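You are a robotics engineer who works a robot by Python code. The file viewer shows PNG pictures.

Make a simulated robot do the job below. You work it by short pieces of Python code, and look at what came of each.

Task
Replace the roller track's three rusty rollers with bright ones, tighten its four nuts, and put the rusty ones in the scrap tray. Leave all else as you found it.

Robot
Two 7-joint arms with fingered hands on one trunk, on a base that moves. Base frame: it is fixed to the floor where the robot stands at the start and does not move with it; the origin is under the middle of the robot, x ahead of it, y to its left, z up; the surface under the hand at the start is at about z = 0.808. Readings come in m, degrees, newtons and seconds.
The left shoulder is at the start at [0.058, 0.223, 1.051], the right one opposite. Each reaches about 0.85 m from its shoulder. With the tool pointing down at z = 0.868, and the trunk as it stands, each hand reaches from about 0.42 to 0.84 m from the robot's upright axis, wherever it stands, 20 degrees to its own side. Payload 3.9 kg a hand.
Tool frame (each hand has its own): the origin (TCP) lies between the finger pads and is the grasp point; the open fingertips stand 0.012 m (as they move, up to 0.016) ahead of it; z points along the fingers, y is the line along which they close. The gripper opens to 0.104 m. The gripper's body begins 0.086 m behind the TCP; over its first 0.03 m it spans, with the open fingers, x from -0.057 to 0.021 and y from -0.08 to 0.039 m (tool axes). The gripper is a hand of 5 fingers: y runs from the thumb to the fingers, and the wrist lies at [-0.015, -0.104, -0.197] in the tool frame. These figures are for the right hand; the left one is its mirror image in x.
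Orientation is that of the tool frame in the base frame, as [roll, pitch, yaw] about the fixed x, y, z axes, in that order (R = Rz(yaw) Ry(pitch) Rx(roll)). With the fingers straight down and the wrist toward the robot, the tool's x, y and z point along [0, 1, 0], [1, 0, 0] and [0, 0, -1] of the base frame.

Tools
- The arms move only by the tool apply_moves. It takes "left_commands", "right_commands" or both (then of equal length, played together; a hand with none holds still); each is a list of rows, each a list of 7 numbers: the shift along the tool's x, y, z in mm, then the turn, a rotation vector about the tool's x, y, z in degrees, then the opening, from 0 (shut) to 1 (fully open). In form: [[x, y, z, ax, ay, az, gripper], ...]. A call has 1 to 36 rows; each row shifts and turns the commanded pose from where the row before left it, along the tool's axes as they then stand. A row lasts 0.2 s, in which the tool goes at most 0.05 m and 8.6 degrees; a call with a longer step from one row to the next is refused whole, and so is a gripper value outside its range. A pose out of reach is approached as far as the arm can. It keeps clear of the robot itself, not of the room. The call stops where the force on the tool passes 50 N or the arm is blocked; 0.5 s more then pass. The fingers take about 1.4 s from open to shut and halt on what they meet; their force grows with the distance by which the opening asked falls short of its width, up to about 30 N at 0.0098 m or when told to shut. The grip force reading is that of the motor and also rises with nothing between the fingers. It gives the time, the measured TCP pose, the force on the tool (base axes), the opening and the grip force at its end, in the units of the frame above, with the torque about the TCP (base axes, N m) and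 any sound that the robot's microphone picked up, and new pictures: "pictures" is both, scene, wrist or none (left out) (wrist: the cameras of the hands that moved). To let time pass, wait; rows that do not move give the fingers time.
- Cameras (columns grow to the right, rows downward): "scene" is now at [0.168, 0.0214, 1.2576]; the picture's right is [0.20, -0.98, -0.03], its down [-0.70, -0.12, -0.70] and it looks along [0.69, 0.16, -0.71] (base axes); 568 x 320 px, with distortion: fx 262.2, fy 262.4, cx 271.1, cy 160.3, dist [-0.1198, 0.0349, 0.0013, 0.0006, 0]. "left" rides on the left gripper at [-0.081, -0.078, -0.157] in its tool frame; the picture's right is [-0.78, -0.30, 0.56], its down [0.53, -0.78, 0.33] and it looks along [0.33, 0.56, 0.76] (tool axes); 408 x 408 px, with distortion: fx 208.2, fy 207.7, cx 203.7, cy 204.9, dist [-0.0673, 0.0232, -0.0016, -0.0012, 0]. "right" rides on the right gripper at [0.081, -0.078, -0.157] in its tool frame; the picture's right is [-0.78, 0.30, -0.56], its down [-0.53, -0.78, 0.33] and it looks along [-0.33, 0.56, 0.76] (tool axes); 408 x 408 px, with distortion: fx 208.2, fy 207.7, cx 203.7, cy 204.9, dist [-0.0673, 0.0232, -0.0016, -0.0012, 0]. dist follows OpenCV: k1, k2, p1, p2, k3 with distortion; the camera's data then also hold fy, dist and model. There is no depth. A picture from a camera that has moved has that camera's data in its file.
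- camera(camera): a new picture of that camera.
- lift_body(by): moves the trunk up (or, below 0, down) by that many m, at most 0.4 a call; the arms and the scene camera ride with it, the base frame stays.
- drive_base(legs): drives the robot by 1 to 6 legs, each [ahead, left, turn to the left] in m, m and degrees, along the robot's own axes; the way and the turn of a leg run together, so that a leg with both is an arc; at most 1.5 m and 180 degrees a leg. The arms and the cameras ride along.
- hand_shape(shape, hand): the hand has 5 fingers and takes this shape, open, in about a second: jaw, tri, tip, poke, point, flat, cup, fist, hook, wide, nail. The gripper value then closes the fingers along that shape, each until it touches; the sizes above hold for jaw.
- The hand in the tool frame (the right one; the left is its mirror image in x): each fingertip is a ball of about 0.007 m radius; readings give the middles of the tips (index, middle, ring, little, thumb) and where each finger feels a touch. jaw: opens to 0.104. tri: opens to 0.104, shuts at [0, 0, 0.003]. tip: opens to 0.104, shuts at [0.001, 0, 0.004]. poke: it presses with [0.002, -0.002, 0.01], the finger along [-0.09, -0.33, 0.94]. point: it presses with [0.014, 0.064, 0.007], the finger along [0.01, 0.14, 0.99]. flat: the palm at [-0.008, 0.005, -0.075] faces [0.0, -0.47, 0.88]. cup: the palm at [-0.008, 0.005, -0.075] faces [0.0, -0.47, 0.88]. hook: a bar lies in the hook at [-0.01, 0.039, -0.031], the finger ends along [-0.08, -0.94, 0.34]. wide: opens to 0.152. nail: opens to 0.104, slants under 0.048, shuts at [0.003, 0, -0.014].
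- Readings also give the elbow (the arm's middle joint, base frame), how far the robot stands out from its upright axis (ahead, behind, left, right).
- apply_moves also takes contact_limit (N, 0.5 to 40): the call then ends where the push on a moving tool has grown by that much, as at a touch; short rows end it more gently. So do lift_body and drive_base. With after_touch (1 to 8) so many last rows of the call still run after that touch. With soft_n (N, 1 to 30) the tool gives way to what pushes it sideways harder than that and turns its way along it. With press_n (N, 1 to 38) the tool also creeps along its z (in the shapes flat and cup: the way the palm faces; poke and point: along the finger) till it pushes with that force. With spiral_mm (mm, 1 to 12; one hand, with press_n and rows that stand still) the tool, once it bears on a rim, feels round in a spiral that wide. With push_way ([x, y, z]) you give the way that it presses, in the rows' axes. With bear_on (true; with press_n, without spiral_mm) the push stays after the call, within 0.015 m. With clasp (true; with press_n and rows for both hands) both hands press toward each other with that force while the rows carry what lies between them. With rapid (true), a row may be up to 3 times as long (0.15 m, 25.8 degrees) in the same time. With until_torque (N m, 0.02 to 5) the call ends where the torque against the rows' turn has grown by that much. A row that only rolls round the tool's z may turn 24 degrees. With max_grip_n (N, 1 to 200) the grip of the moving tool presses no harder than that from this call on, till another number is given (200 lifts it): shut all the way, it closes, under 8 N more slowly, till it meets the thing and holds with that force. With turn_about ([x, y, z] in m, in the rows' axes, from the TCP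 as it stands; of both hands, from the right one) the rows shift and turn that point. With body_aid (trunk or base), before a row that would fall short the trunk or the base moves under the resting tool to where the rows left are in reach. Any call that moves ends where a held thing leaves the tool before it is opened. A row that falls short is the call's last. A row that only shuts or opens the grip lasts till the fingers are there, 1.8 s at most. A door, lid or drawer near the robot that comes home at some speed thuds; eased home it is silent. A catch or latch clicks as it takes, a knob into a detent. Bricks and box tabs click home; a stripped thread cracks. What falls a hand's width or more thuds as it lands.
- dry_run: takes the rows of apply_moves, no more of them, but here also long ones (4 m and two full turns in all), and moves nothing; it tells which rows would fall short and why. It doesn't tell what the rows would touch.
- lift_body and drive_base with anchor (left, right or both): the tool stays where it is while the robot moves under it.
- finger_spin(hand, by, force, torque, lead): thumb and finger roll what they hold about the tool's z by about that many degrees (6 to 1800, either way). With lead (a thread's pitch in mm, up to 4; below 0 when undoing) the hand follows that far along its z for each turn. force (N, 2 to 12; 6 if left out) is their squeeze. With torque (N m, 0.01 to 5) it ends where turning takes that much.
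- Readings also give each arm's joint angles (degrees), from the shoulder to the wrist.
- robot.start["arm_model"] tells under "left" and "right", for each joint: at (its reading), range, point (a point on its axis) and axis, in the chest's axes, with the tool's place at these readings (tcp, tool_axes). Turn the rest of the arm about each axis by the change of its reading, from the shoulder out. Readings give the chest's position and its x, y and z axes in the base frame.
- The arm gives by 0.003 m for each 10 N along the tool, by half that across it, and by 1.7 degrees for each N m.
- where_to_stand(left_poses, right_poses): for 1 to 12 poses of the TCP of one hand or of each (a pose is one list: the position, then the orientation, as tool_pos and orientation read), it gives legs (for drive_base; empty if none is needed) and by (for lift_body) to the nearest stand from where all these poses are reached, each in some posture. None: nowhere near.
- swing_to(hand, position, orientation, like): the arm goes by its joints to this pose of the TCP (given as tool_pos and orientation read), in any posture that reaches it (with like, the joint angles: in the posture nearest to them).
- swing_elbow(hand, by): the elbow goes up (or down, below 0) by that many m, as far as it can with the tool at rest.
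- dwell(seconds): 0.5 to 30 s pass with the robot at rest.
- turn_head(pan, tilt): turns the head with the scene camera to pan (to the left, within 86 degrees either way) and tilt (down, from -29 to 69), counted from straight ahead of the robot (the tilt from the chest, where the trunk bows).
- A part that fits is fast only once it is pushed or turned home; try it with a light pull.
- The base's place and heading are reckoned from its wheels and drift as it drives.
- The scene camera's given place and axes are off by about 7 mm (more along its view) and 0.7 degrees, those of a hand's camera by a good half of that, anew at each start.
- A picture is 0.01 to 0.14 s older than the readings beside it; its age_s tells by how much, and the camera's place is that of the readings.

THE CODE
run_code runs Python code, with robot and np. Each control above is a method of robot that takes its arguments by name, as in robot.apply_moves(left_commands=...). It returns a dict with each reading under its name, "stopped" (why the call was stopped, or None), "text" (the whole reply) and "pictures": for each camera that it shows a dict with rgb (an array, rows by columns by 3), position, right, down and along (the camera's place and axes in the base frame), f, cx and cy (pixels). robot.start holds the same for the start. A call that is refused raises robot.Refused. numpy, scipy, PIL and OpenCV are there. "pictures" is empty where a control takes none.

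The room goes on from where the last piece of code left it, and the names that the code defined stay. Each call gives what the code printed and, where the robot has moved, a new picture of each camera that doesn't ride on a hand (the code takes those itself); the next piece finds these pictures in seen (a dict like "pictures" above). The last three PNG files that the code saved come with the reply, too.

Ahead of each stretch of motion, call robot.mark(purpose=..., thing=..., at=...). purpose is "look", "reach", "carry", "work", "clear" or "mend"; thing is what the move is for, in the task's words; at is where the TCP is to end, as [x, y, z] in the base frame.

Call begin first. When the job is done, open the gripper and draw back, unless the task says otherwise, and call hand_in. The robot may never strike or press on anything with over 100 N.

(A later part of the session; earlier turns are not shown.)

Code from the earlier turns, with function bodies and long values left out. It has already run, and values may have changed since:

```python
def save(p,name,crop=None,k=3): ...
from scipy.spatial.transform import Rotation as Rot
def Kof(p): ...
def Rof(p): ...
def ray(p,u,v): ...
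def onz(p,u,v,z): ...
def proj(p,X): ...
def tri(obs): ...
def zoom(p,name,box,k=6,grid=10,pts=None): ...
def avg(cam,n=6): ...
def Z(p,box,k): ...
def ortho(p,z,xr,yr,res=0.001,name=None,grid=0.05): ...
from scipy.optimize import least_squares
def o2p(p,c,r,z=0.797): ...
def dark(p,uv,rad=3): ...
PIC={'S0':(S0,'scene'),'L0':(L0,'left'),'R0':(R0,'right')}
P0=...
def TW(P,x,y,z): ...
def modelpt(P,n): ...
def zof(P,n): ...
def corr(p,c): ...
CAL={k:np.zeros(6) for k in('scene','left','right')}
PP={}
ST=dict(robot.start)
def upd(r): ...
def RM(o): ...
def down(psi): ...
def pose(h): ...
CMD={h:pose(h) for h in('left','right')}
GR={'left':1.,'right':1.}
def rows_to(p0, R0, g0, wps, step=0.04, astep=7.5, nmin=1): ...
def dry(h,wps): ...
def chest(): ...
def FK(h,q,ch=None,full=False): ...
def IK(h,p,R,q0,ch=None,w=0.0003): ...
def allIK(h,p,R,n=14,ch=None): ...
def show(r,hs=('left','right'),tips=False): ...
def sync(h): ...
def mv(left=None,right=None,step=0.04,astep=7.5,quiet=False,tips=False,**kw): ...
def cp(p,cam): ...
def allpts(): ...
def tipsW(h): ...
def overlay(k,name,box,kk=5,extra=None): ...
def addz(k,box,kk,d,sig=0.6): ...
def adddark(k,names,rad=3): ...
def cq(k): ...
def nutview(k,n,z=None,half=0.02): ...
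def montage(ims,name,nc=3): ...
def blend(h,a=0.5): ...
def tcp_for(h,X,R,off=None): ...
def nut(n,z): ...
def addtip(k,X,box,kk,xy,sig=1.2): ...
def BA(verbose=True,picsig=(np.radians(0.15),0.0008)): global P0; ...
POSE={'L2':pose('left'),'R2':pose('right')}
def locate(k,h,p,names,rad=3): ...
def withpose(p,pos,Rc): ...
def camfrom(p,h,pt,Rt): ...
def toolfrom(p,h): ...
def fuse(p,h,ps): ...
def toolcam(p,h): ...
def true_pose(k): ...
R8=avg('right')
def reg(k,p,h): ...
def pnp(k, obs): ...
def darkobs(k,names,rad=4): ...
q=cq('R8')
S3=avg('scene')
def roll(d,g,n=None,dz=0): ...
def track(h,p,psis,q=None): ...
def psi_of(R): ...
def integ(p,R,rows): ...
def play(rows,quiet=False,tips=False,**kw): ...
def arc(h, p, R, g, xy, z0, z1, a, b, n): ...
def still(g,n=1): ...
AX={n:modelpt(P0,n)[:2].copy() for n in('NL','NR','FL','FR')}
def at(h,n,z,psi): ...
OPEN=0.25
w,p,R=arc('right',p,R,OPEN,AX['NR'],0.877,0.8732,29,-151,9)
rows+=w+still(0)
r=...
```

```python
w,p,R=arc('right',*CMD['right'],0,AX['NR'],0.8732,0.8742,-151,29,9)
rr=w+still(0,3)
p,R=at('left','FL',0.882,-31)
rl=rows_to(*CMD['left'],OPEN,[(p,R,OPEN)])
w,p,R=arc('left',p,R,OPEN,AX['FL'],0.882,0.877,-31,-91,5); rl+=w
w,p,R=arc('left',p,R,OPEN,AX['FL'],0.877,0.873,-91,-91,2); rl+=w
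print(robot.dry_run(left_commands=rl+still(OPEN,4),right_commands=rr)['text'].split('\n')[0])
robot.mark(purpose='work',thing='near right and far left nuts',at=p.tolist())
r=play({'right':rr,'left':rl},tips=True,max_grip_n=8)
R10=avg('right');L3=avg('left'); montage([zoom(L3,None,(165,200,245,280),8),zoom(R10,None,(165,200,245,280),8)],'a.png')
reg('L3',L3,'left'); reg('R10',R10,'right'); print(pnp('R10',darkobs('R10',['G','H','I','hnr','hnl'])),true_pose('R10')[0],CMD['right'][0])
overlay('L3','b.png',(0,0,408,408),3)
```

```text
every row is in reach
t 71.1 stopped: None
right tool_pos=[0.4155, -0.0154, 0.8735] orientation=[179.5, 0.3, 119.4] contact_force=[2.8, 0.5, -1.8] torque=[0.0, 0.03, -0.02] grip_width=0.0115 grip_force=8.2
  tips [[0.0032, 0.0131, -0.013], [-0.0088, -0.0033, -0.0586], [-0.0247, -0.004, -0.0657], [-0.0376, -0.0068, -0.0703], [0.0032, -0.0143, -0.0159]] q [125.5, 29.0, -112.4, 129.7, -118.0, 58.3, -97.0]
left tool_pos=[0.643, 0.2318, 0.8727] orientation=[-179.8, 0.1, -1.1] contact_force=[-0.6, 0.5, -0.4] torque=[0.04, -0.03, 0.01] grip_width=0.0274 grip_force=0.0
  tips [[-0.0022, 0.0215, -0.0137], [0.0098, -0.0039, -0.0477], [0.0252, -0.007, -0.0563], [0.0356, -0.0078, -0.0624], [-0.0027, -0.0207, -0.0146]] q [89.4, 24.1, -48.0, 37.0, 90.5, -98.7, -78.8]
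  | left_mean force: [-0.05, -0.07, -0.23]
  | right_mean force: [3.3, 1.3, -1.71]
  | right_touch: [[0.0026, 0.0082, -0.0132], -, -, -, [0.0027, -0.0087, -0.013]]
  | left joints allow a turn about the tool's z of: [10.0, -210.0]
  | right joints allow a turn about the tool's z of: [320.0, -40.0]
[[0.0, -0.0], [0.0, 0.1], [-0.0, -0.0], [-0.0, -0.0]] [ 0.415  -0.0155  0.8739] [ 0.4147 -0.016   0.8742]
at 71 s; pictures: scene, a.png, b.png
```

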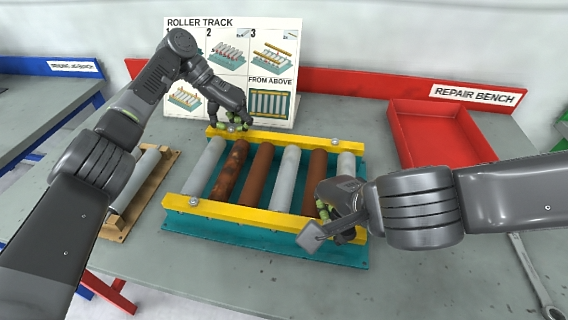

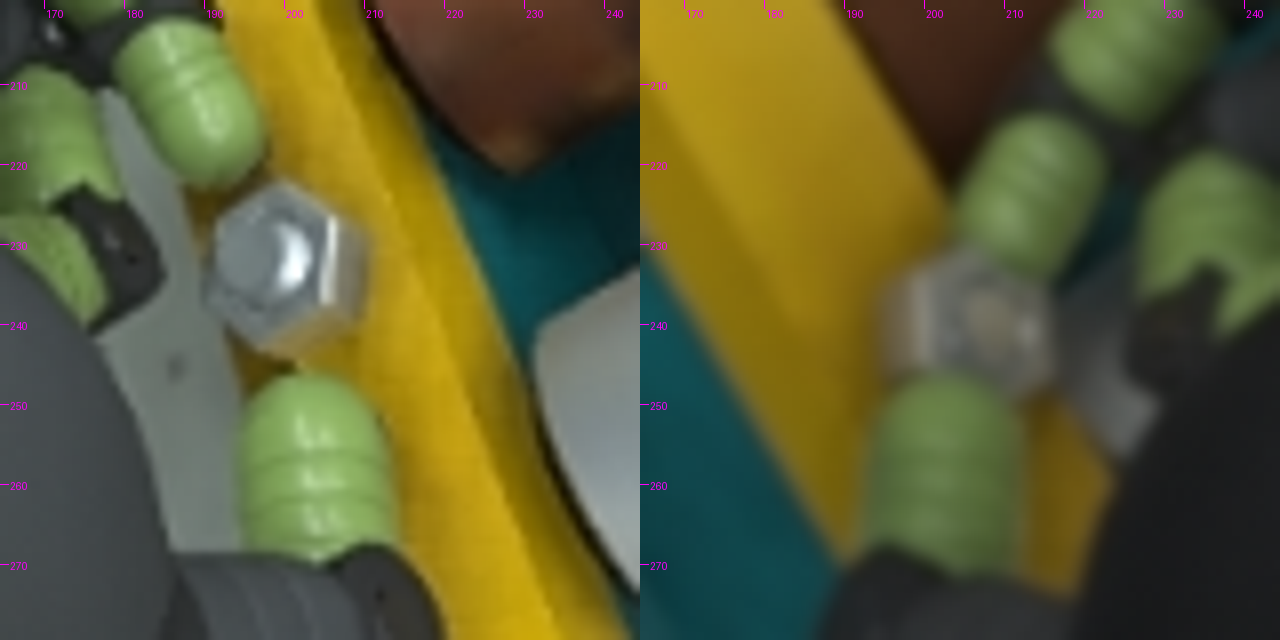

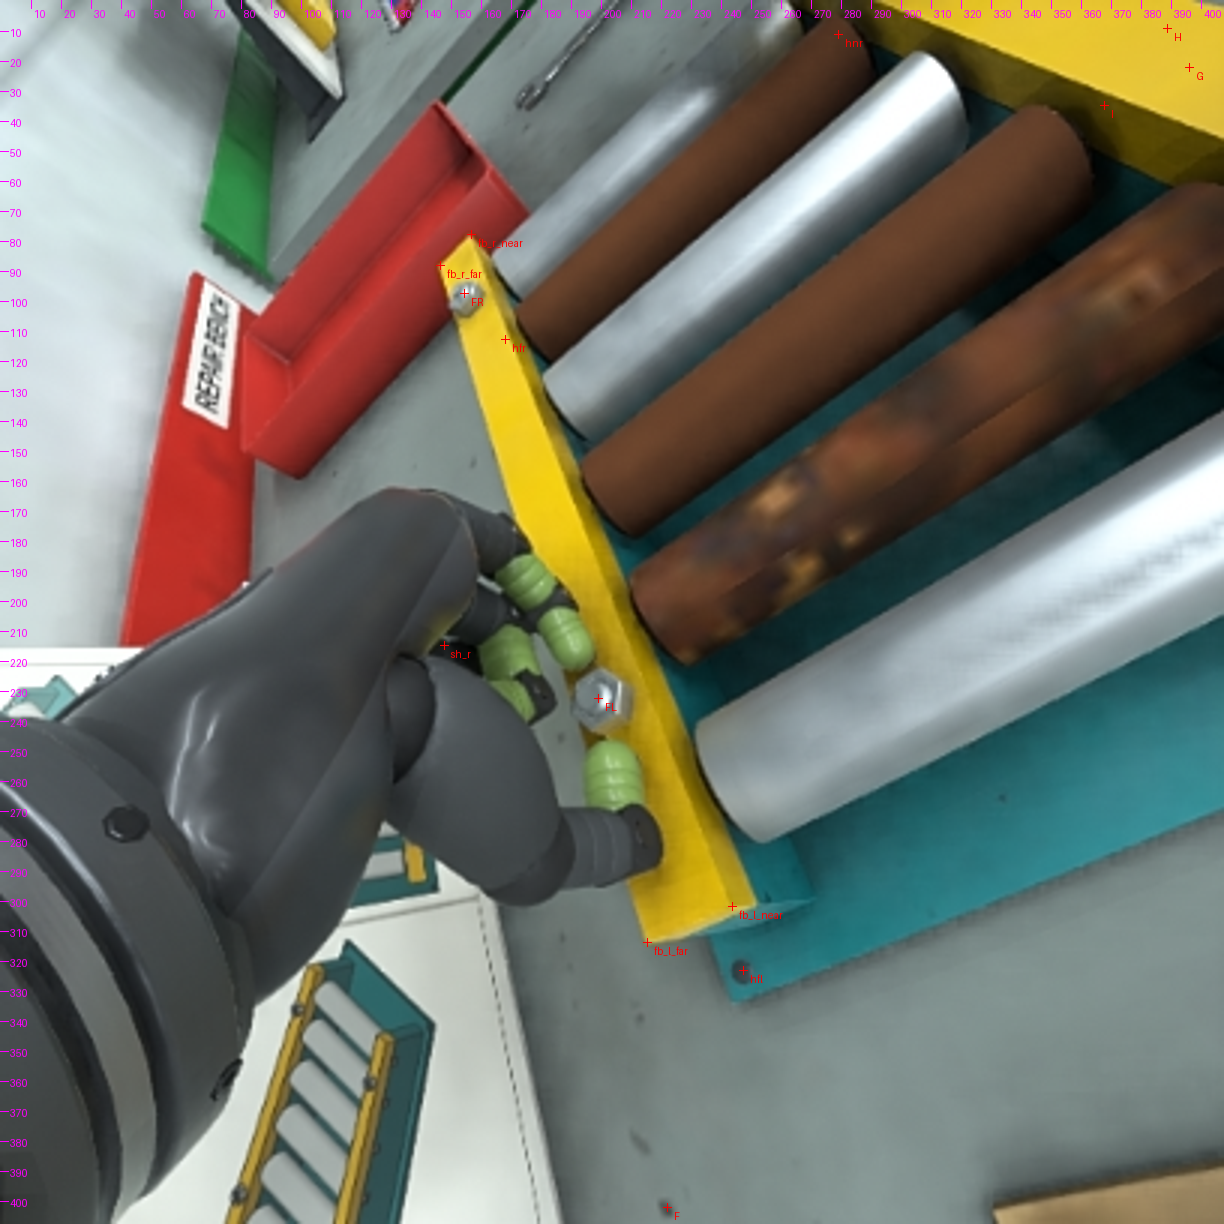

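```python
addz('L3',(165,200),8,{'FL':(272,268)},0.4); adddark('L3',['hfl','F'],4); addz('L3',(0,0),3,{'FR':(464,295),'fb_l_far':(647,943),'fb_r_near':(472,236)},0.7)
adddark('R10',['G','H','I','hnr'],4)
BA(picsig=(np.radians(0.12),0.0007))
for k,h,n in(('L3','left','FL'),('R10','right','NR')):
    p,R=true_pose(k); print(h,p,CMD[h][0],'nut top in tool',R.T@(modelpt(P0,n)-p), np.degrees(Rot.from_matrix(CMD[h][1].T@R).as_rotvec()))
```

```text
L3 hfl [-1.4 -0. ]; L3 F [-0.2  0.5]; R10 G [-0.1 -0.2]; R10 H [-0.2 -0.3]; R10 I [-0.1 -0.2]; R10 hnr [-0.  -0.2]; cost 38.65909530091872 n 355
{'zt': '0.8003±0.0011', 'cx': '0.5266±0.0006', 'cy': '0.1081±0.0005', 'yaw': '-0.0248±0.0023', 'sx': '0.1103±0.0003', 'sy': '0.1244±0.0003', 'zs': '0.8858±0.0008', 'bl': '0.1902±0.0005', 'bw': '0.0130±0.0003', 'zb': '0.8785±0.0008', 'hx': '0.1318±0.0004', 'hy': '0.2017±0.0005', 'zp': '0.8096±0.0010', 'zr': '0.8059±0.0012'}
scene [0.4319 0.073  0.2389] [ -2.4666  -7.4405 -12.3195]
left [-0.0269 -0.0036  0.1666] [ 1.2608  3.2114 -5.5931]
right [ 0.1015  0.0841 -0.0855] [ 1.4441 -1.0967 -1.3505]
out ('L0', 'nb_l_near') [-0.3903 -1.9317]
tips [-1.0242 -0.8253  0.4844  0.7037  0.1485 -0.722  -0.4273  0.7763]
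NL [0.4194 0.2352 0.8858]
NR [ 0.4133 -0.0135  0.8858]
FL [0.6399 0.2298 0.8858]
FR [ 0.6337 -0.0189  0.8858]
left [0.6429 0.2311 0.8735] [0.6426 0.2297 0.873 ] nut top in tool [-0.003   0.0013 -0.0124] [ 0.1808 -0.1216  0.0283]
right [ 0.415  -0.0155  0.8739] [ 0.4147 -0.016   0.8742] nut top in tool [ 0.0025 -0.0004 -0.0119] [-0.4788 -0.2648 -0.4338]
at 71 s; pictures: none, as the robot has not moved
```

```python
CMD['left']=(true_pose('L3')[0],CMD['left'][1])
AX={n:modelpt(P0,n)[:2].copy() for n in('NL','NR','FL','FR')}
TURNS={'NR':2.0,'FL':0.,'NL':0.,'FR':0.}
def zgrip(t): return max(0.8732,0.8687+0.0015*t)
def brief(r,hs):
    s='t %.0f %s'%(r['clock'],r['stopped'] or '')
    for h in hs: s+='\n  %s pos %s F %s T %s w %.4f gf %.1f touch %s'%(h[0],r[h+'_tool_pos'],r.get(h+'_mean force'),r[h+'_torque'],r[h+'_grip_width'],r[h+'_grip_force'],[t for t in (r.get(h+'_touch') or []) if t is not None and t!='-'])
    for ln in r['text'].split('\n'):
        if 'sound' in ln or 'heard' in ln: s+='\n  '+ln
    print(s)
def stroke(jobs,extra=0.0,grip=8,nturn=9,nstill=3,**kw):
    # jobs: hand -> (nut, psi_from, psi_to)
    rows={}
    for h,(n,a,b) in jobs.items():
        p,R=CMD[h]; cur=psi_of(R); cur+=360*round(((a+b)/2-cur)/360); t=TURNS[n]; t1=t+(b-a)/360
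        w=still(OPEN)
        w2,p,R=arc(h,p,R,OPEN,AX[n],p[2],zgrip(t),cur,a,9); w+=w2+still(0)
        w2,p,R=arc(h,p,R,0,AX[n],zgrip(t),zgrip(t1)+(extra[h] if isinstance(extra,dict) else extra),a,b,nturn); rows[h]=w+w2+still(0,nstill)
    r=play(rows,quiet=True,max_grip_n=grip,**kw)
    if not r['stopped']:
        for h,(n,a,b) in jobs.items(): TURNS[n]+=(b-a)/360
    print(TURNS); brief(r,jobs); return r
J={'right':('NR',-151,29),'left':('FL',-91,89)}
r=stroke(J)
R11=avg('right');L4=avg('left'); montage([zoom(L4,None,(165,200,245,280),8),zoom(R11,None,(165,200,245,280),8)],'a.png')
print(ST['left_joint angles'],ST['right_joint angles'],ST['chest position'])
```

```text
{'NR': 2.5, 'FL': 0.5, 'NL': 0.0, 'FR': 0.0}
t 78 
  r pos [0.4155, -0.0154, 0.8736] F [2.37, 2.97, 0.61] T [0.01, 0.04, -0.05] w 0.0115 gf 8.0 touch [[0.0032, 0.009, -0.0128], [0.0027, -0.0089, -0.0152]]
  l pos [0.6351, 0.2304, 0.8735] F [0.34, 1.4, 2.14] T [-0.01, -0.01, -0.02] w 0.0124 gf 7.6 touch [[-0.0011, 0.0082, -0.0095], [-0.0011, -0.0094, -0.0119]]
[100.5, 18.6, -86.6, 59.9, 57.7, -115.7, 122.0] [127.6, 28.7, -113.4, 129.9, -117.2, 57.0, -96.7] [0.0211, 0.0005, 1.056]
at 78 s; pictures: scene, a.png
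```

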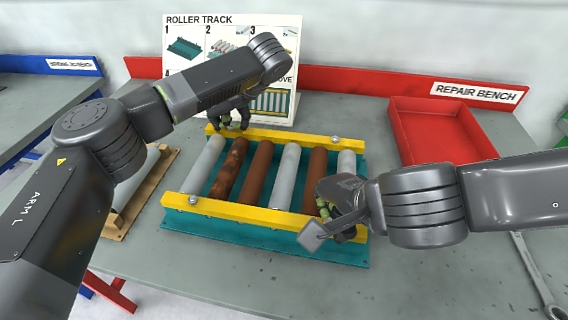

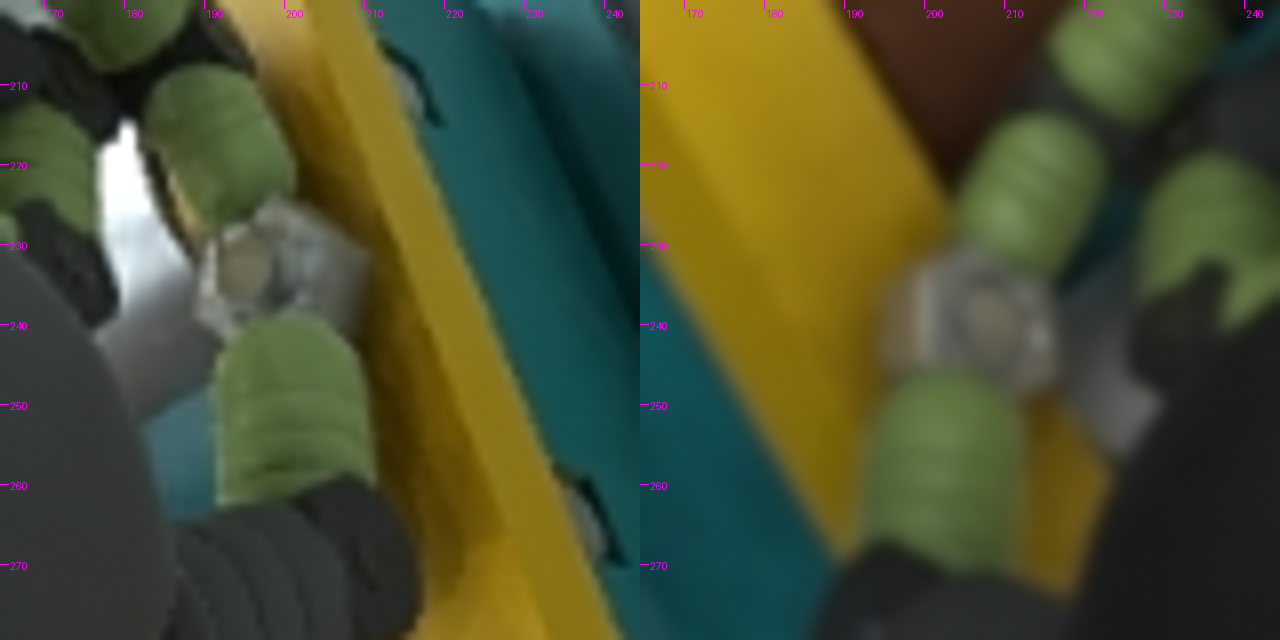

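```python
def ok(r,hs): return not r['stopped'] and all(0.008<r[h+'_grip_width']<0.019 and np.linalg.norm(r[h+'_mean force'])<10 for h in hs)
for i in range(3):
    r=stroke(J)
    if not ok(r,J): break
R11=avg('right');L4=avg('left'); montage([zoom(L4,None,(165,200,245,280),8),zoom(R11,None,(165,200,245,280),8)],'a.png')
print(ST['left_joint angles'],ST['right_joint angles'],ST['chest position'])
```

```text
{'NR': 3.0, 'FL': 1.0, 'NL': 0.0, 'FR': 0.0}
t 85 
  r pos [0.4154, -0.0156, 0.8735] F [2.74, 3.0, 1.05] T [-0.05, 0.06, -0.02] w 0.0122 gf 8.1 touch [[0.0038, 0.0091, -0.0146], [0.0024, -0.0098, -0.0156]]
  l pos [0.6355, 0.2292, 0.8752] F [-0.41, 1.4, 1.94] T [0.01, -0.02, -0.02] w 0.0127 gf 7.9 touch [[0.0, 0.0075, -0.0101], [-0.002, -0.0089, -0.012]]
{'NR': 3.5, 'FL': 1.5, 'NL': 0.0, 'FR': 0.0}
t 96 
  r pos [0.4142, -0.0157, 0.8748] F [4.31, 5.02, -0.7] T [-0.07, 0.05, -0.02] w 0.0114 gf 8.7 touch [[0.0032, 0.0092, -0.0131], [0.0024, -0.0081, -0.0158]]
  l pos [0.6282, 0.2342, 0.8745] F [-21.2, 7.81, 6.78] T [-0.16, -0.32, 0.0] w 0.0018 gf 8.1 touch [[-0.006, 0.0045, -0.0102], [-0.0025, -0.0078, -0.014]]
[106.6, 18.5, -100.7, 59.9, 71.1, -109.4, 125.2] [126.3, 28.6, -113.6, 129.0, -117.5, 57.1, -97.3] [0.0162, 0.0017, 1.0601]
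at 96 s; pictures: scene, a.png
```

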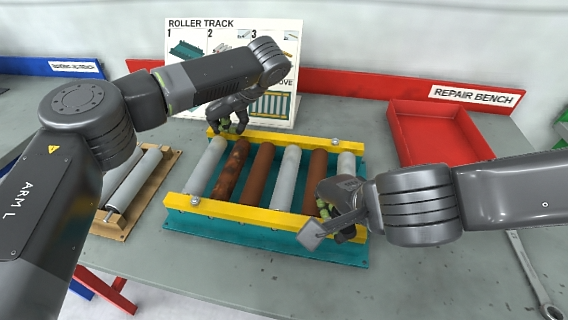

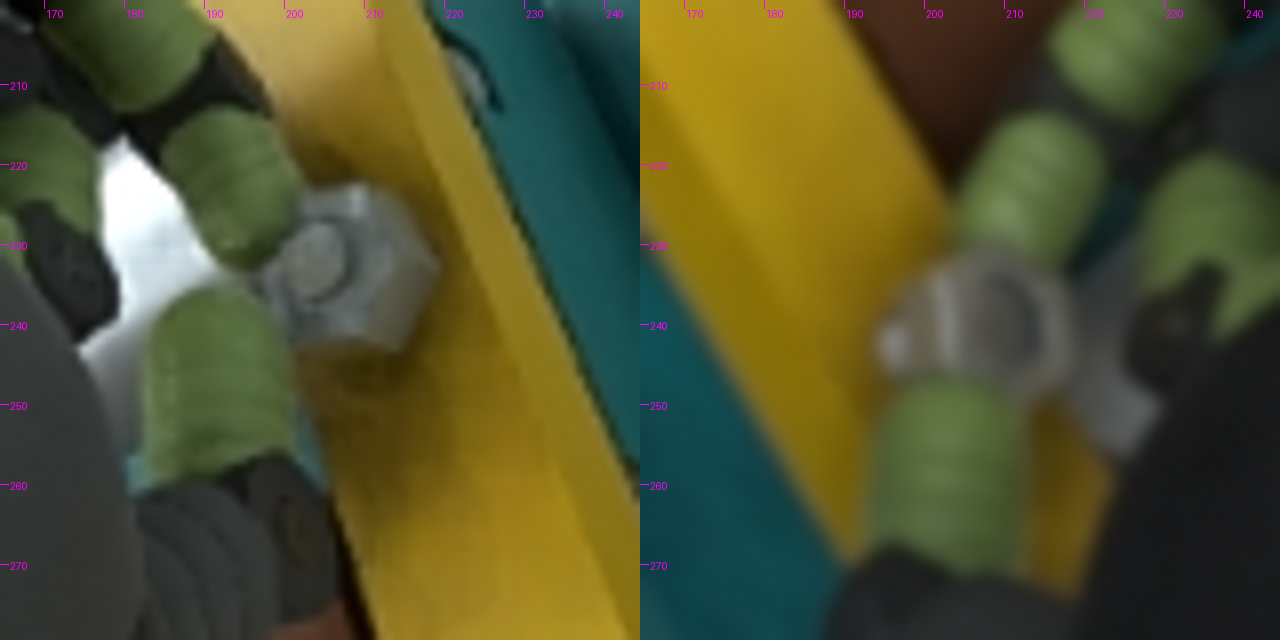

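```python
print(r['text'][-600:])
robot.mark(purpose='mend',thing='far left nut',at=CMD['left'][0].tolist())
r=play({'left':still(0.27,3)},tips=True); print(CMD['left'][0])
L5=avg('left'); reg('L5',L5,'left'); overlay('L5','a.png',(0,0,408,408),3); zoom(L5,'b.png',(170,205,230,265),14)
```

```text
ht_touch: [[0.0032, 0.0092, -0.0131], -, -, -, [0.0024, -0.0081, -0.0158]]
right_joint angles: [126.3, 28.6, -113.6, 129.0, -117.5, 57.1, -97.3]
right_elbow: [0.3246, -0.3626, 1.1816]
left joints allow a turn about the tool's z of: [190.0, -30.0]
right joints allow a turn about the tool's z of: [320.0, -40.0]
trunk travel left (down, up): [-0.176, 0.215]
robot x, y, heading: [0.0009, -0.0022, -0.1]
stands out: [0.665, 0.424, 0.384, 0.433]
chest position: [0.0162, 0.0017, 1.0601]
chest axes: [[0.9868, -0.0003, -0.1619], [0.0, 1.0, -0.0018], [0.1619, 0.0017, 0.9868]]
head pan, tilt: [11.7, 35.8]
t 100.1 stopped: None
left tool_pos=[0.6254, 0.2352, 0.8745] orientation=[179.6, 0.2, 179.0] contact_force=[0.1, 0.3, 0.3] torque=[0.01, 0.0, 0.01] grip_width=0.0294 grip_force=0.0
  tips [[-0.002, 0.0217, -0.014], [0.0074, -0.0027, -0.0483], [0.0249, -0.0071, -0.0553], [0.0374, -0.0087, -0.062], [-0.0019, -0.0216, -0.0153]] q [106.8, 20.0, -100.4, 63.4, 70.7, -110.1, 127.2]
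  | left_mean force: [-1.28, 0.93, -0.19]
  | right_mean force: [1.42, 4.54, -0.09]
  | right_touch: [[0.0028, 0.0075, -0.0144], -, -, -, [0.0023, -0.0089, -0.0146]]
  | left joints allow a turn about the tool's z of: [200.0, -40.0]
[0.6369 0.2299 0.8732]
at 100 s; pictures: scene, a.png, b.png
```

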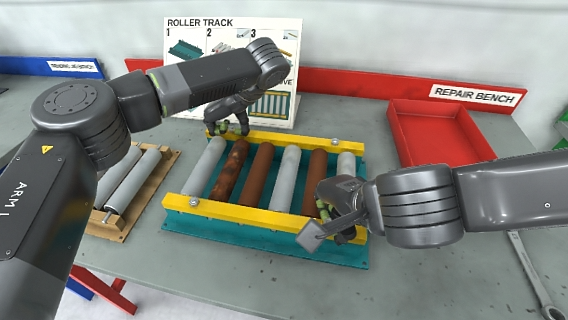

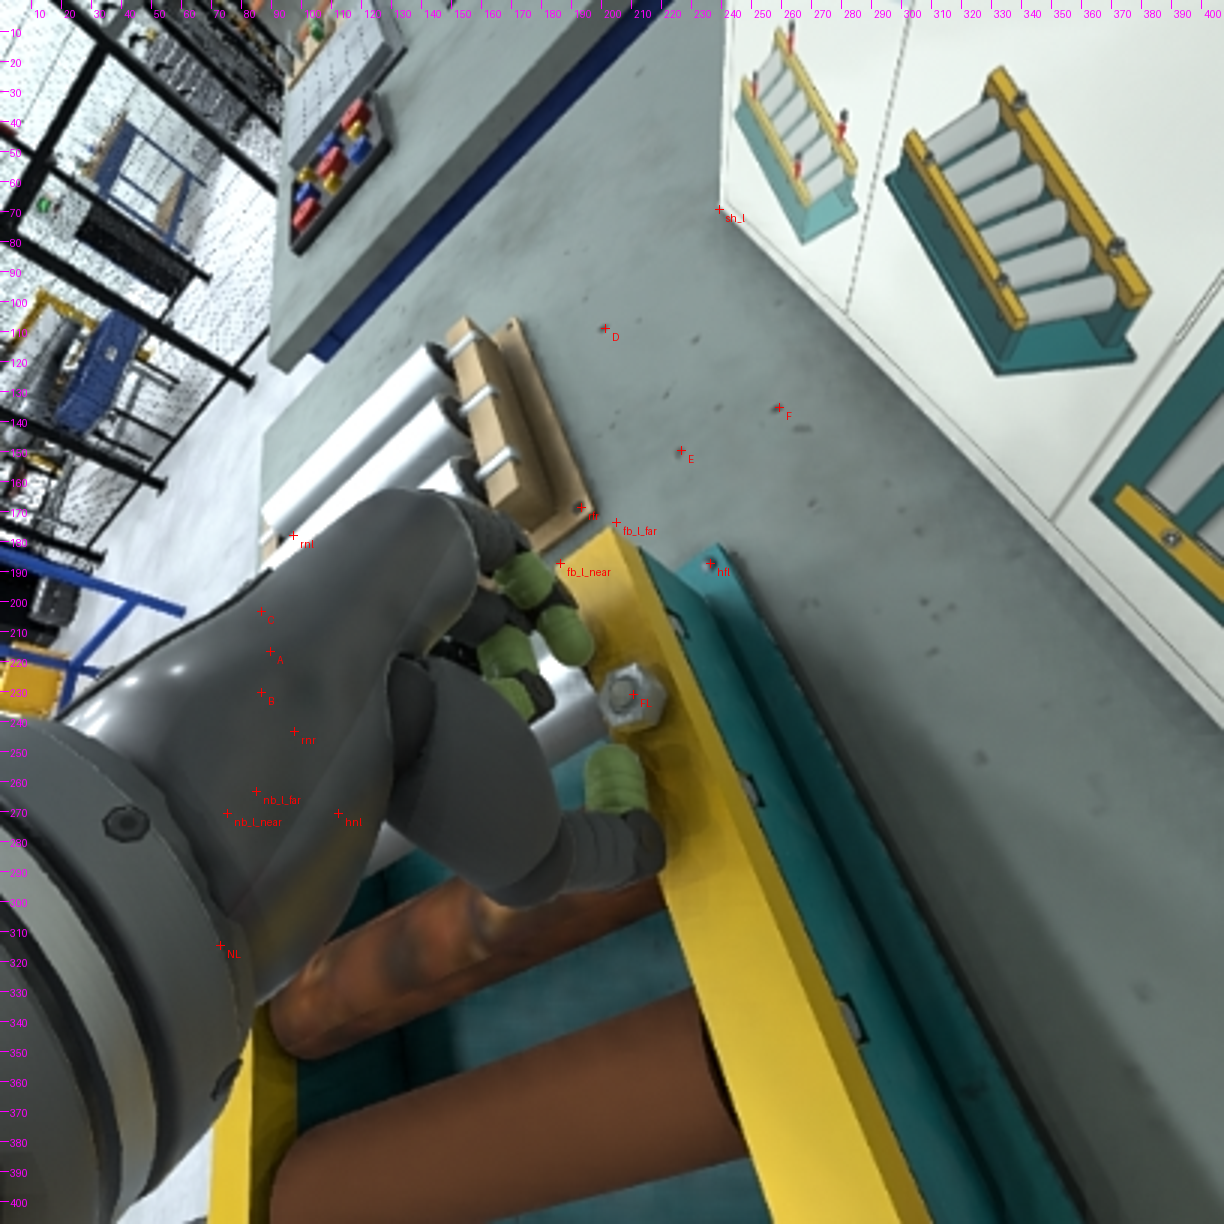

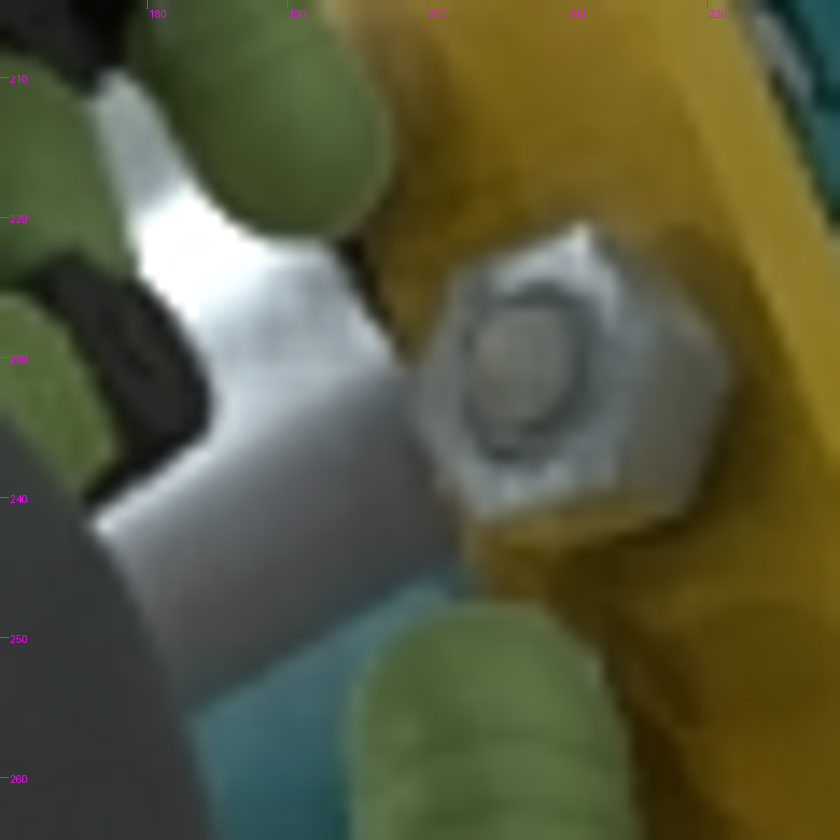

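```python
print(pnp('L5',darkobs('L5',['D','E','F','hfl','rfr'],3)),true_pose('L5')[0])
print(onz(cq('L5'),170+530/14-.5,205+372/14-.5,0.8885),AX['FL'])
reg('R11',avg('right'),'right'); print(pnp('R11',darkobs('R11',['G','H','I','hnr','hnl'])),true_pose('R11')[0],CMD['right'][0])
montage([nutview('L5','FL',0.8885),nutview('R11','NR',0.892),zoom(PIC['R11'][0],None,(185,220,225,260),10)],'a.png')
```

```text
[[0.1, 0.1], [0.3, -0.3], [0.1, -0.2], [-1.4, 0.3]] [0.6259 0.2336 0.8739]
[0.6387 0.23   0.8885] [0.6399 0.2298]
[[0.0, 0.0], [-0.0, 0.1], [0.0, 0.0], [-0.2, -0.1]] [ 0.4151 -0.0158  0.8748] [ 0.4148 -0.0161  0.874 ]
at 100 s; pictures: a.png
```

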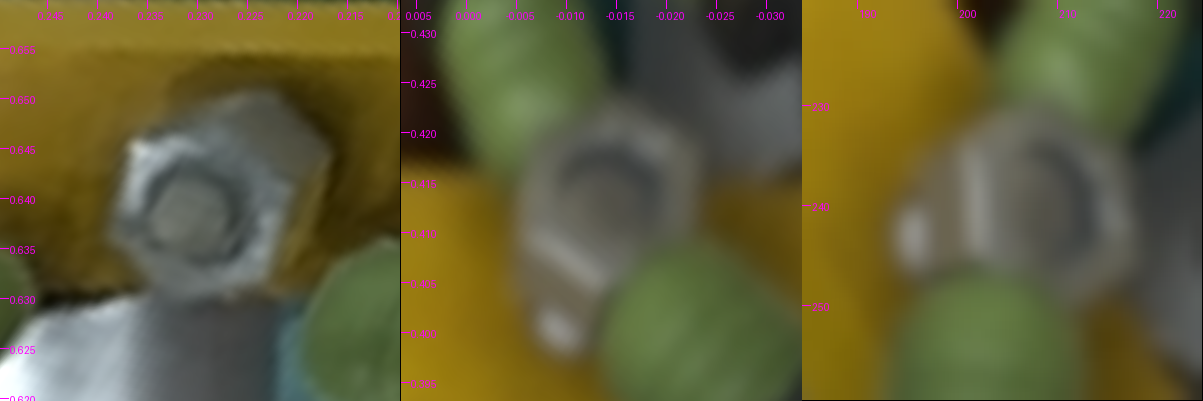

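```python
OPEN=0.29
CMD['left']=true_pose('L5'); AX['FL']=np.array([0.6395,0.2299])
TURNS['FL']=1.45
def stroke(jobs,extra=0.0,grip=8,nturn=12,nstill=3,nback=9,**kw):
    rows={}
    for h,(n,a,b) in jobs.items():
        p,R=CMD[h]; cur=psi_of(R); cur+=360*round(((a+b)/2-cur)/360); t=TURNS[n]; t1=t+(b-a)/360
        w=still(OPEN) if GR[h]<0.2 or len(jobs)>1 else []
        w2,p,R=arc(h,p,R,OPEN,AX[n],p[2],zgrip(t),cur,a,nback); w+=w2+still(OPEN)+still(0)
        w2,p,R=arc(h,p,R,0,AX[n],zgrip(t),zgrip(t1)+(extra.get(h,0) if isinstance(extra,dict) else extra),a,b,nturn); rows[h]=w+w2+still(0,nstill)
    r=play(rows,quiet=True,max_grip_n=grip,**kw)
    if not r['stopped']:
        for h,(n,a,b) in jobs.items(): TURNS[n]+=(b-a)/360
    print({n:round(TURNS[n],2) for n,a,b in jobs.values()},{h:((pose(h)[0]-CMD[h][0])*1000).round(1).tolist() for h in jobs}); brief(r,jobs)
    for ln in r['text'].split('\n'):
        if 'short' in ln: print(ln)
    return r
p,R=at('left','FL',0.8755,89)
robot.mark(purpose='mend',thing='far left nut',at=p.tolist())
play({'left':rows_to(*CMD['left'],OPEN,[(p,R,OPEN,2)])},quiet=True)
robot.mark(purpose='work',thing='near right and far left nuts',at=p.tolist())
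r=stroke({'right':('NR',-151,29),'left':('FL',-43,59)},extra={'right':0.002})
def look2(name='a.png'):
    global LL,RR
    LL=avg('left');RR=avg('right'); montage([zoom(LL,None,(165,200,245,280),8),zoom(RR,None,(165,200,245,280),8)],name)
look2(); print(ST['left_fingertips'],ST['right_fingertips'])
```

```text
{'NR': 4.0, 'FL': 1.73} {'right': [0.6, 0.7, 0.5], 'left': [7.5, 9.1, -3.1]}
t 110 
  r pos [0.4154, -0.0154, 0.8772] F [5.64, 2.27, -0.45] T [-0.02, 0.03, -0.02] w 0.0099 gf 7.8 touch [[0.0033, 0.0083, -0.0128], [0.0011, -0.0087, -0.0149]]
  l pos [0.6445, 0.2406, 0.8701] F [-17.05, 21.41, 2.04] T [-0.37, -0.32, -0.29] w 0.0000 gf 7.9 touch [[-0.0041, -0.0022, -0.0133], [0.0071, -0.0118, -0.0166]]
[[-0.0055, 0.0018, -0.0149], [0.0076, -0.0023, -0.0588], [0.0252, -0.0056, -0.0665], [0.0368, -0.0046, -0.0697], [0.0092, -0.0105, -0.0167]] [[0.0036, 0.0118, -0.0134], [-0.008, -0.0017, -0.0591], [-0.0252, -0.0046, -0.0652], [-0.0371, -0.0064, -0.0697], [0.0019, -0.014, -0.0151]]
at 110 s; pictures: scene, a.png
```

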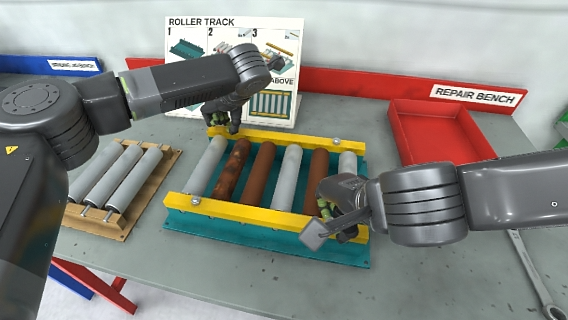

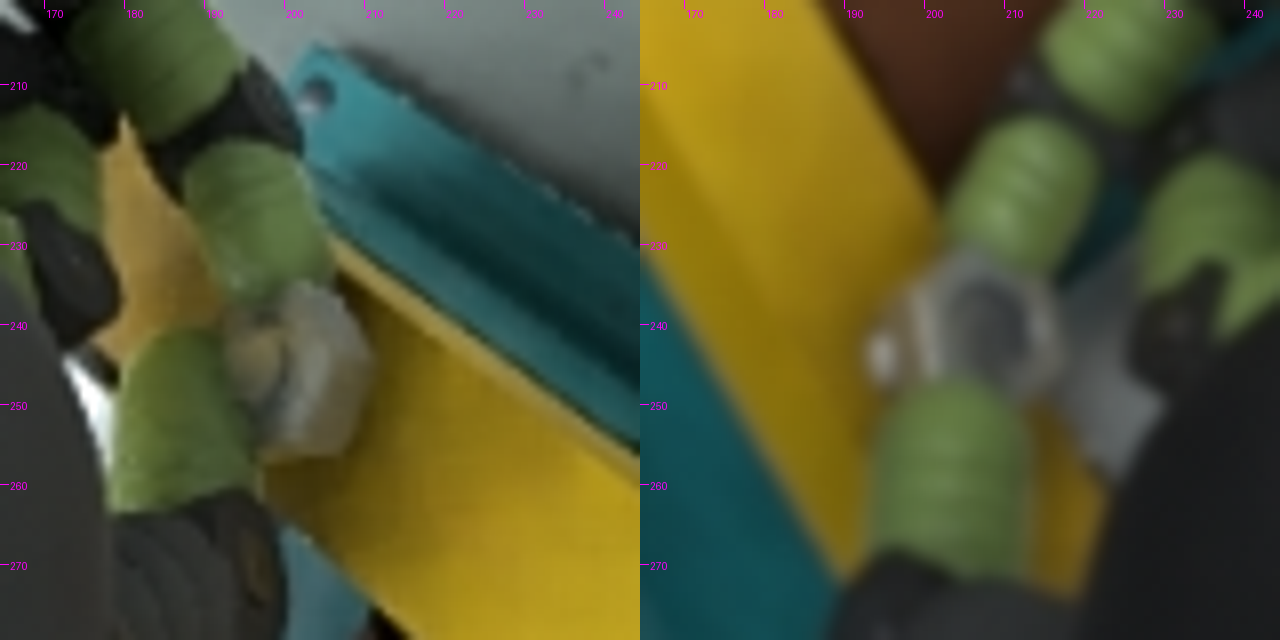

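```python
print(r['text'])
robot.mark(purpose='mend',thing='far left nut',at=(CMD['left'][0]+[0,0,0.014]).tolist())
r=play({'left':still(0.4)+[[0,0,-7,0,0,0,0.4]]*2+still(0.4,2)},tips=True); print(CMD['left'][0],ST['chest position'],ST['chest axes'],ST['robot x, y, heading'],FK('left',ST['left_joint angles'])[0])
L6=avg('left'); reg('L6',L6,'left'); overlay('L6','a.png',(0,0,408,408),3); zoom(L6,'b.png',(170,215,240,285),14)
```

```text
clock: 109.5
left_tool_pos: [0.6445, 0.2406, 0.8701]
left_orientation: [-179.5, -0.1, 149.1]
left_contact_force: [-16.2, 22.3, 1.7]
left_mean force: [-17.05, 21.41, 2.04]
left_torque: [-0.37, -0.32, -0.29]
left_grip_width: 0.0
left_grip_force: 7.9
left_shape: nail
left_fingertips: [[-0.0055, 0.0018, -0.0149], [0.0076, -0.0023, -0.0588], [0.0252, -0.0056, -0.0665], [0.0368, -0.0046, -0.0697], [0.0092, -0.0105, -0.0167]]
left_touch: [[-0.0041, -0.0022, -0.0133], -, -, -, [0.0071, -0.0118, -0.0166]]
left_joint angles: [108.9, 27.5, -102.8, 74.7, 64.9, -94.2, 105.3]
left_elbow: [0.3522, 0.3567, 1.0954]
right_tool_pos: [0.4154, -0.0154, 0.8772]
right_orientation: [179.6, 0.6, 119.5]
right_contact_force: [5.3, 1.5, -0.1]
right_mean force: [5.64, 2.27, -0.45]
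right_torque: [-0.02, 0.03, -0.02]
right_grip_width: 0.0099
right_grip_force: 7.8
right_shape: nail
right_fingertips: [[0.0036, 0.0118, -0.0134], [-0.008, -0.0017, -0.0591], [-0.0252, -0.0046, -0.0652], [-0.0371, -0.0064, -0.0697], [0.0019, -0.014, -0.0151]]
right_touch: [[0.0033, 0.0083, -0.0128], -, -, -, [0.0011, -0.0087, -0.0149]]
right_joint angles: [127.3, 29.1, -113.7, 129.5, -117.0, 56.9, -97.4]
right_elbow: [0.3235, -0.364, 1.1811]
left joints allow a turn about the tool's z of: [150.0, -50.0]
right joints allow a turn about the tool's z of: [320.0, -40.0]
trunk travel left (down, up): [-0.177, 0.214]
robot x, y, heading: [0.0009, -0.0021, -0.1]
stands out: [0.684, 0.424, 0.436, 0.433]
chest position: [0.0184, 0.0038, 1.0579]
chest axes: [[0.9863, -0.0003, -0.1648], [-0.0004, 1.0, -0.0042], [0.1648, 0.0042, 0.9863]]
head pan, tilt: [11.7, 35.8]
t 112.6 stopped: None
left tool_pos=[0.6473, 0.2278, 0.8852] orientation=[-179.9, 0.1, 149.3] contact_force=[0.8, 0.0, 0.0] torque=[-0.01, -0.02, -0.03] grip_width=0.0423 grip_force=0.0
  tips [[-0.0011, 0.0284, -0.0145], [0.008, -0.0044, -0.0468], [0.0248, -0.0072, -0.055], [0.0366, -0.0073, -0.0615], [-0.0008, -0.0283, -0.0153]] q [109.8, 26.5, -101.5, 74.2, 65.0, -96.0, 105.1]
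  | left_mean force: [-0.17, 0.14, 0.14]
  | right_mean force: [5.16, 4.45, -0.02]
  | right_touch: [[0.0027, 0.0076, -0.0128], -, -, -, [0.0027, -0.0093, -0.0142]]
  | left joints allow a turn about the tool's z of: [150.0, -50.0]
[0.637  0.2315 0.8872] [0.0206, 0.0014, 1.0579] [[0.9858, -0.0015, -0.1677], [0.0014, 1.0, -0.001], [0.1677, 0.0007, 0.9858]] [0.0012, -0.0024, -0.2] [0.6457 0.2274 0.8869]
at 113 s; pictures: scene, a.png, b.png
```

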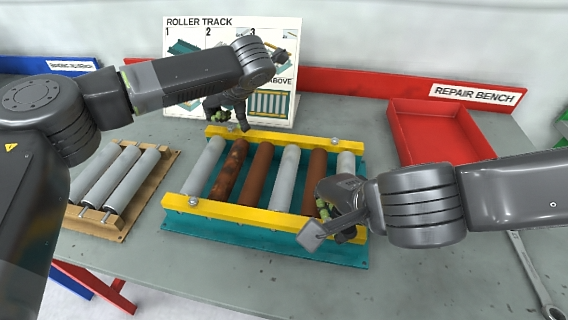

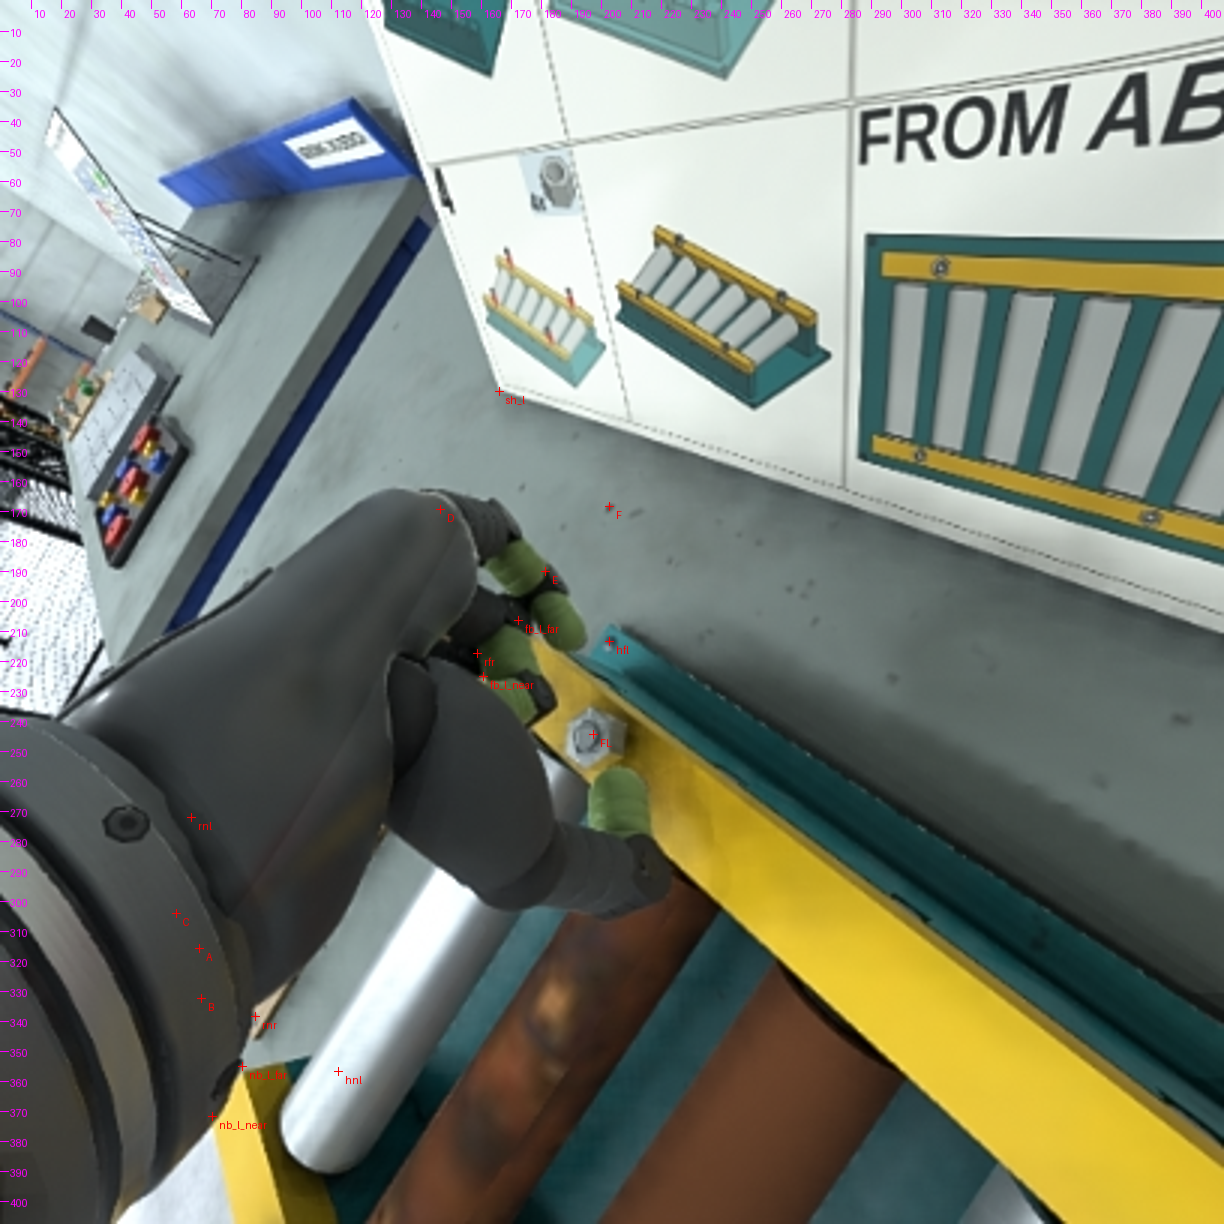

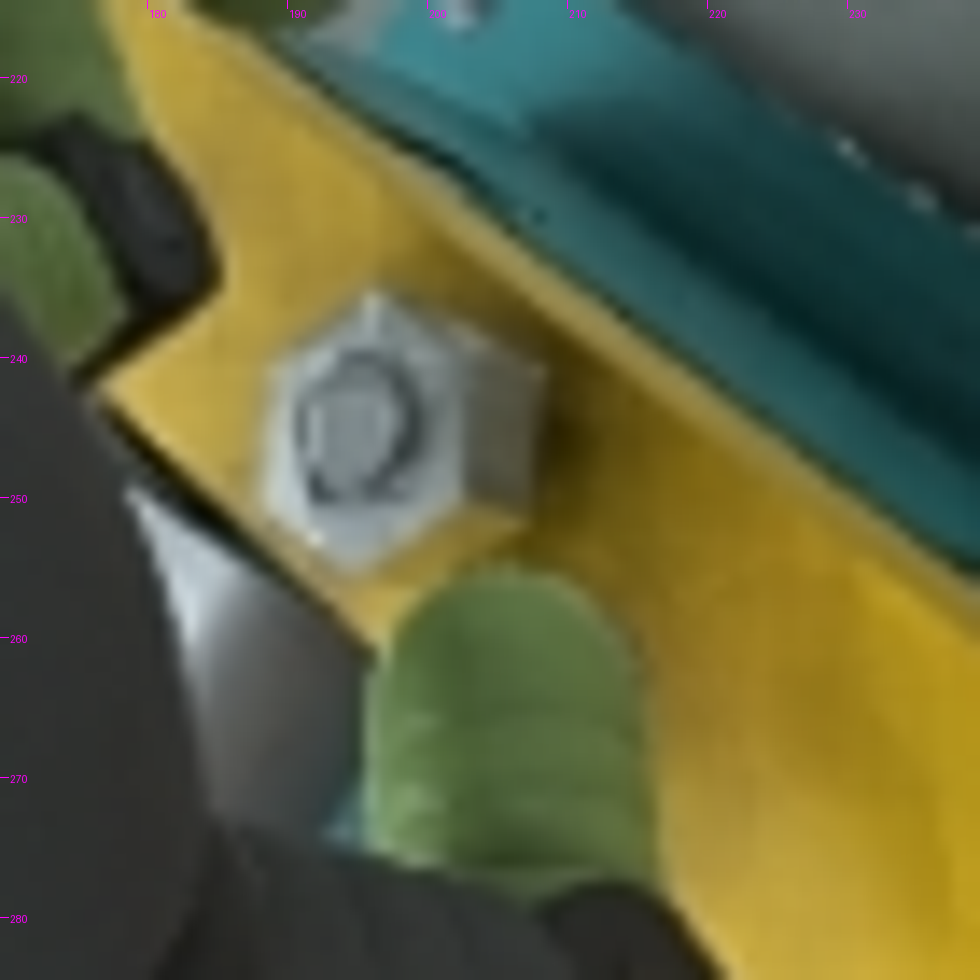

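```python
o=darkobs('L6',['F','hfl'],3); o.append((nut('FL',0.8886),170+365/14-.5,215+432/14-.5,0.6)); print(pnp('L6',o),true_pose('L6')[0])
def axis_z(k,n,u,v):
    q=cq(k); zs=np.arange(0.875,0.91,0.0001); e=np.linalg.norm(proj(q,[[*AX[n],z] for z in zs])-[u,v],axis=1); return round(zs[e.argmin()],4),round(e.min(),1)
print('R11',axis_z('R11','NR',208.8,239.8))
reg('R12',avg('right'),'right'); print(pnp('R12',darkobs('R12',['G','H','I','hnr','hnl'])),true_pose('R12')[0],CMD['right'][0])
ims=[]
for k in('R6','R8','R10','R11','R12'):
    ims.append(zoom(PIC[k][0],None,(185,222,225,262),12,10,proj(cq(k),[[*AX['NR'],z] for z in(0.886,0.889,0.892,0.895)])))
montage(ims,'a.png')
```

```text
[[0.1, -0.2], [-1.0, 0.7], [0.5, -1.1]] [0.6483 0.2275 0.8855]
R11 (np.float64(0.8923), np.float64(0.5))
[[-0.0, -0.0], [0.0, 0.1], [0.0, 0.0], [0.1, -0.0]] [ 0.4151 -0.016   0.877 ] [ 0.4148 -0.0161  0.8767]
at 113 s; pictures: a.png
```

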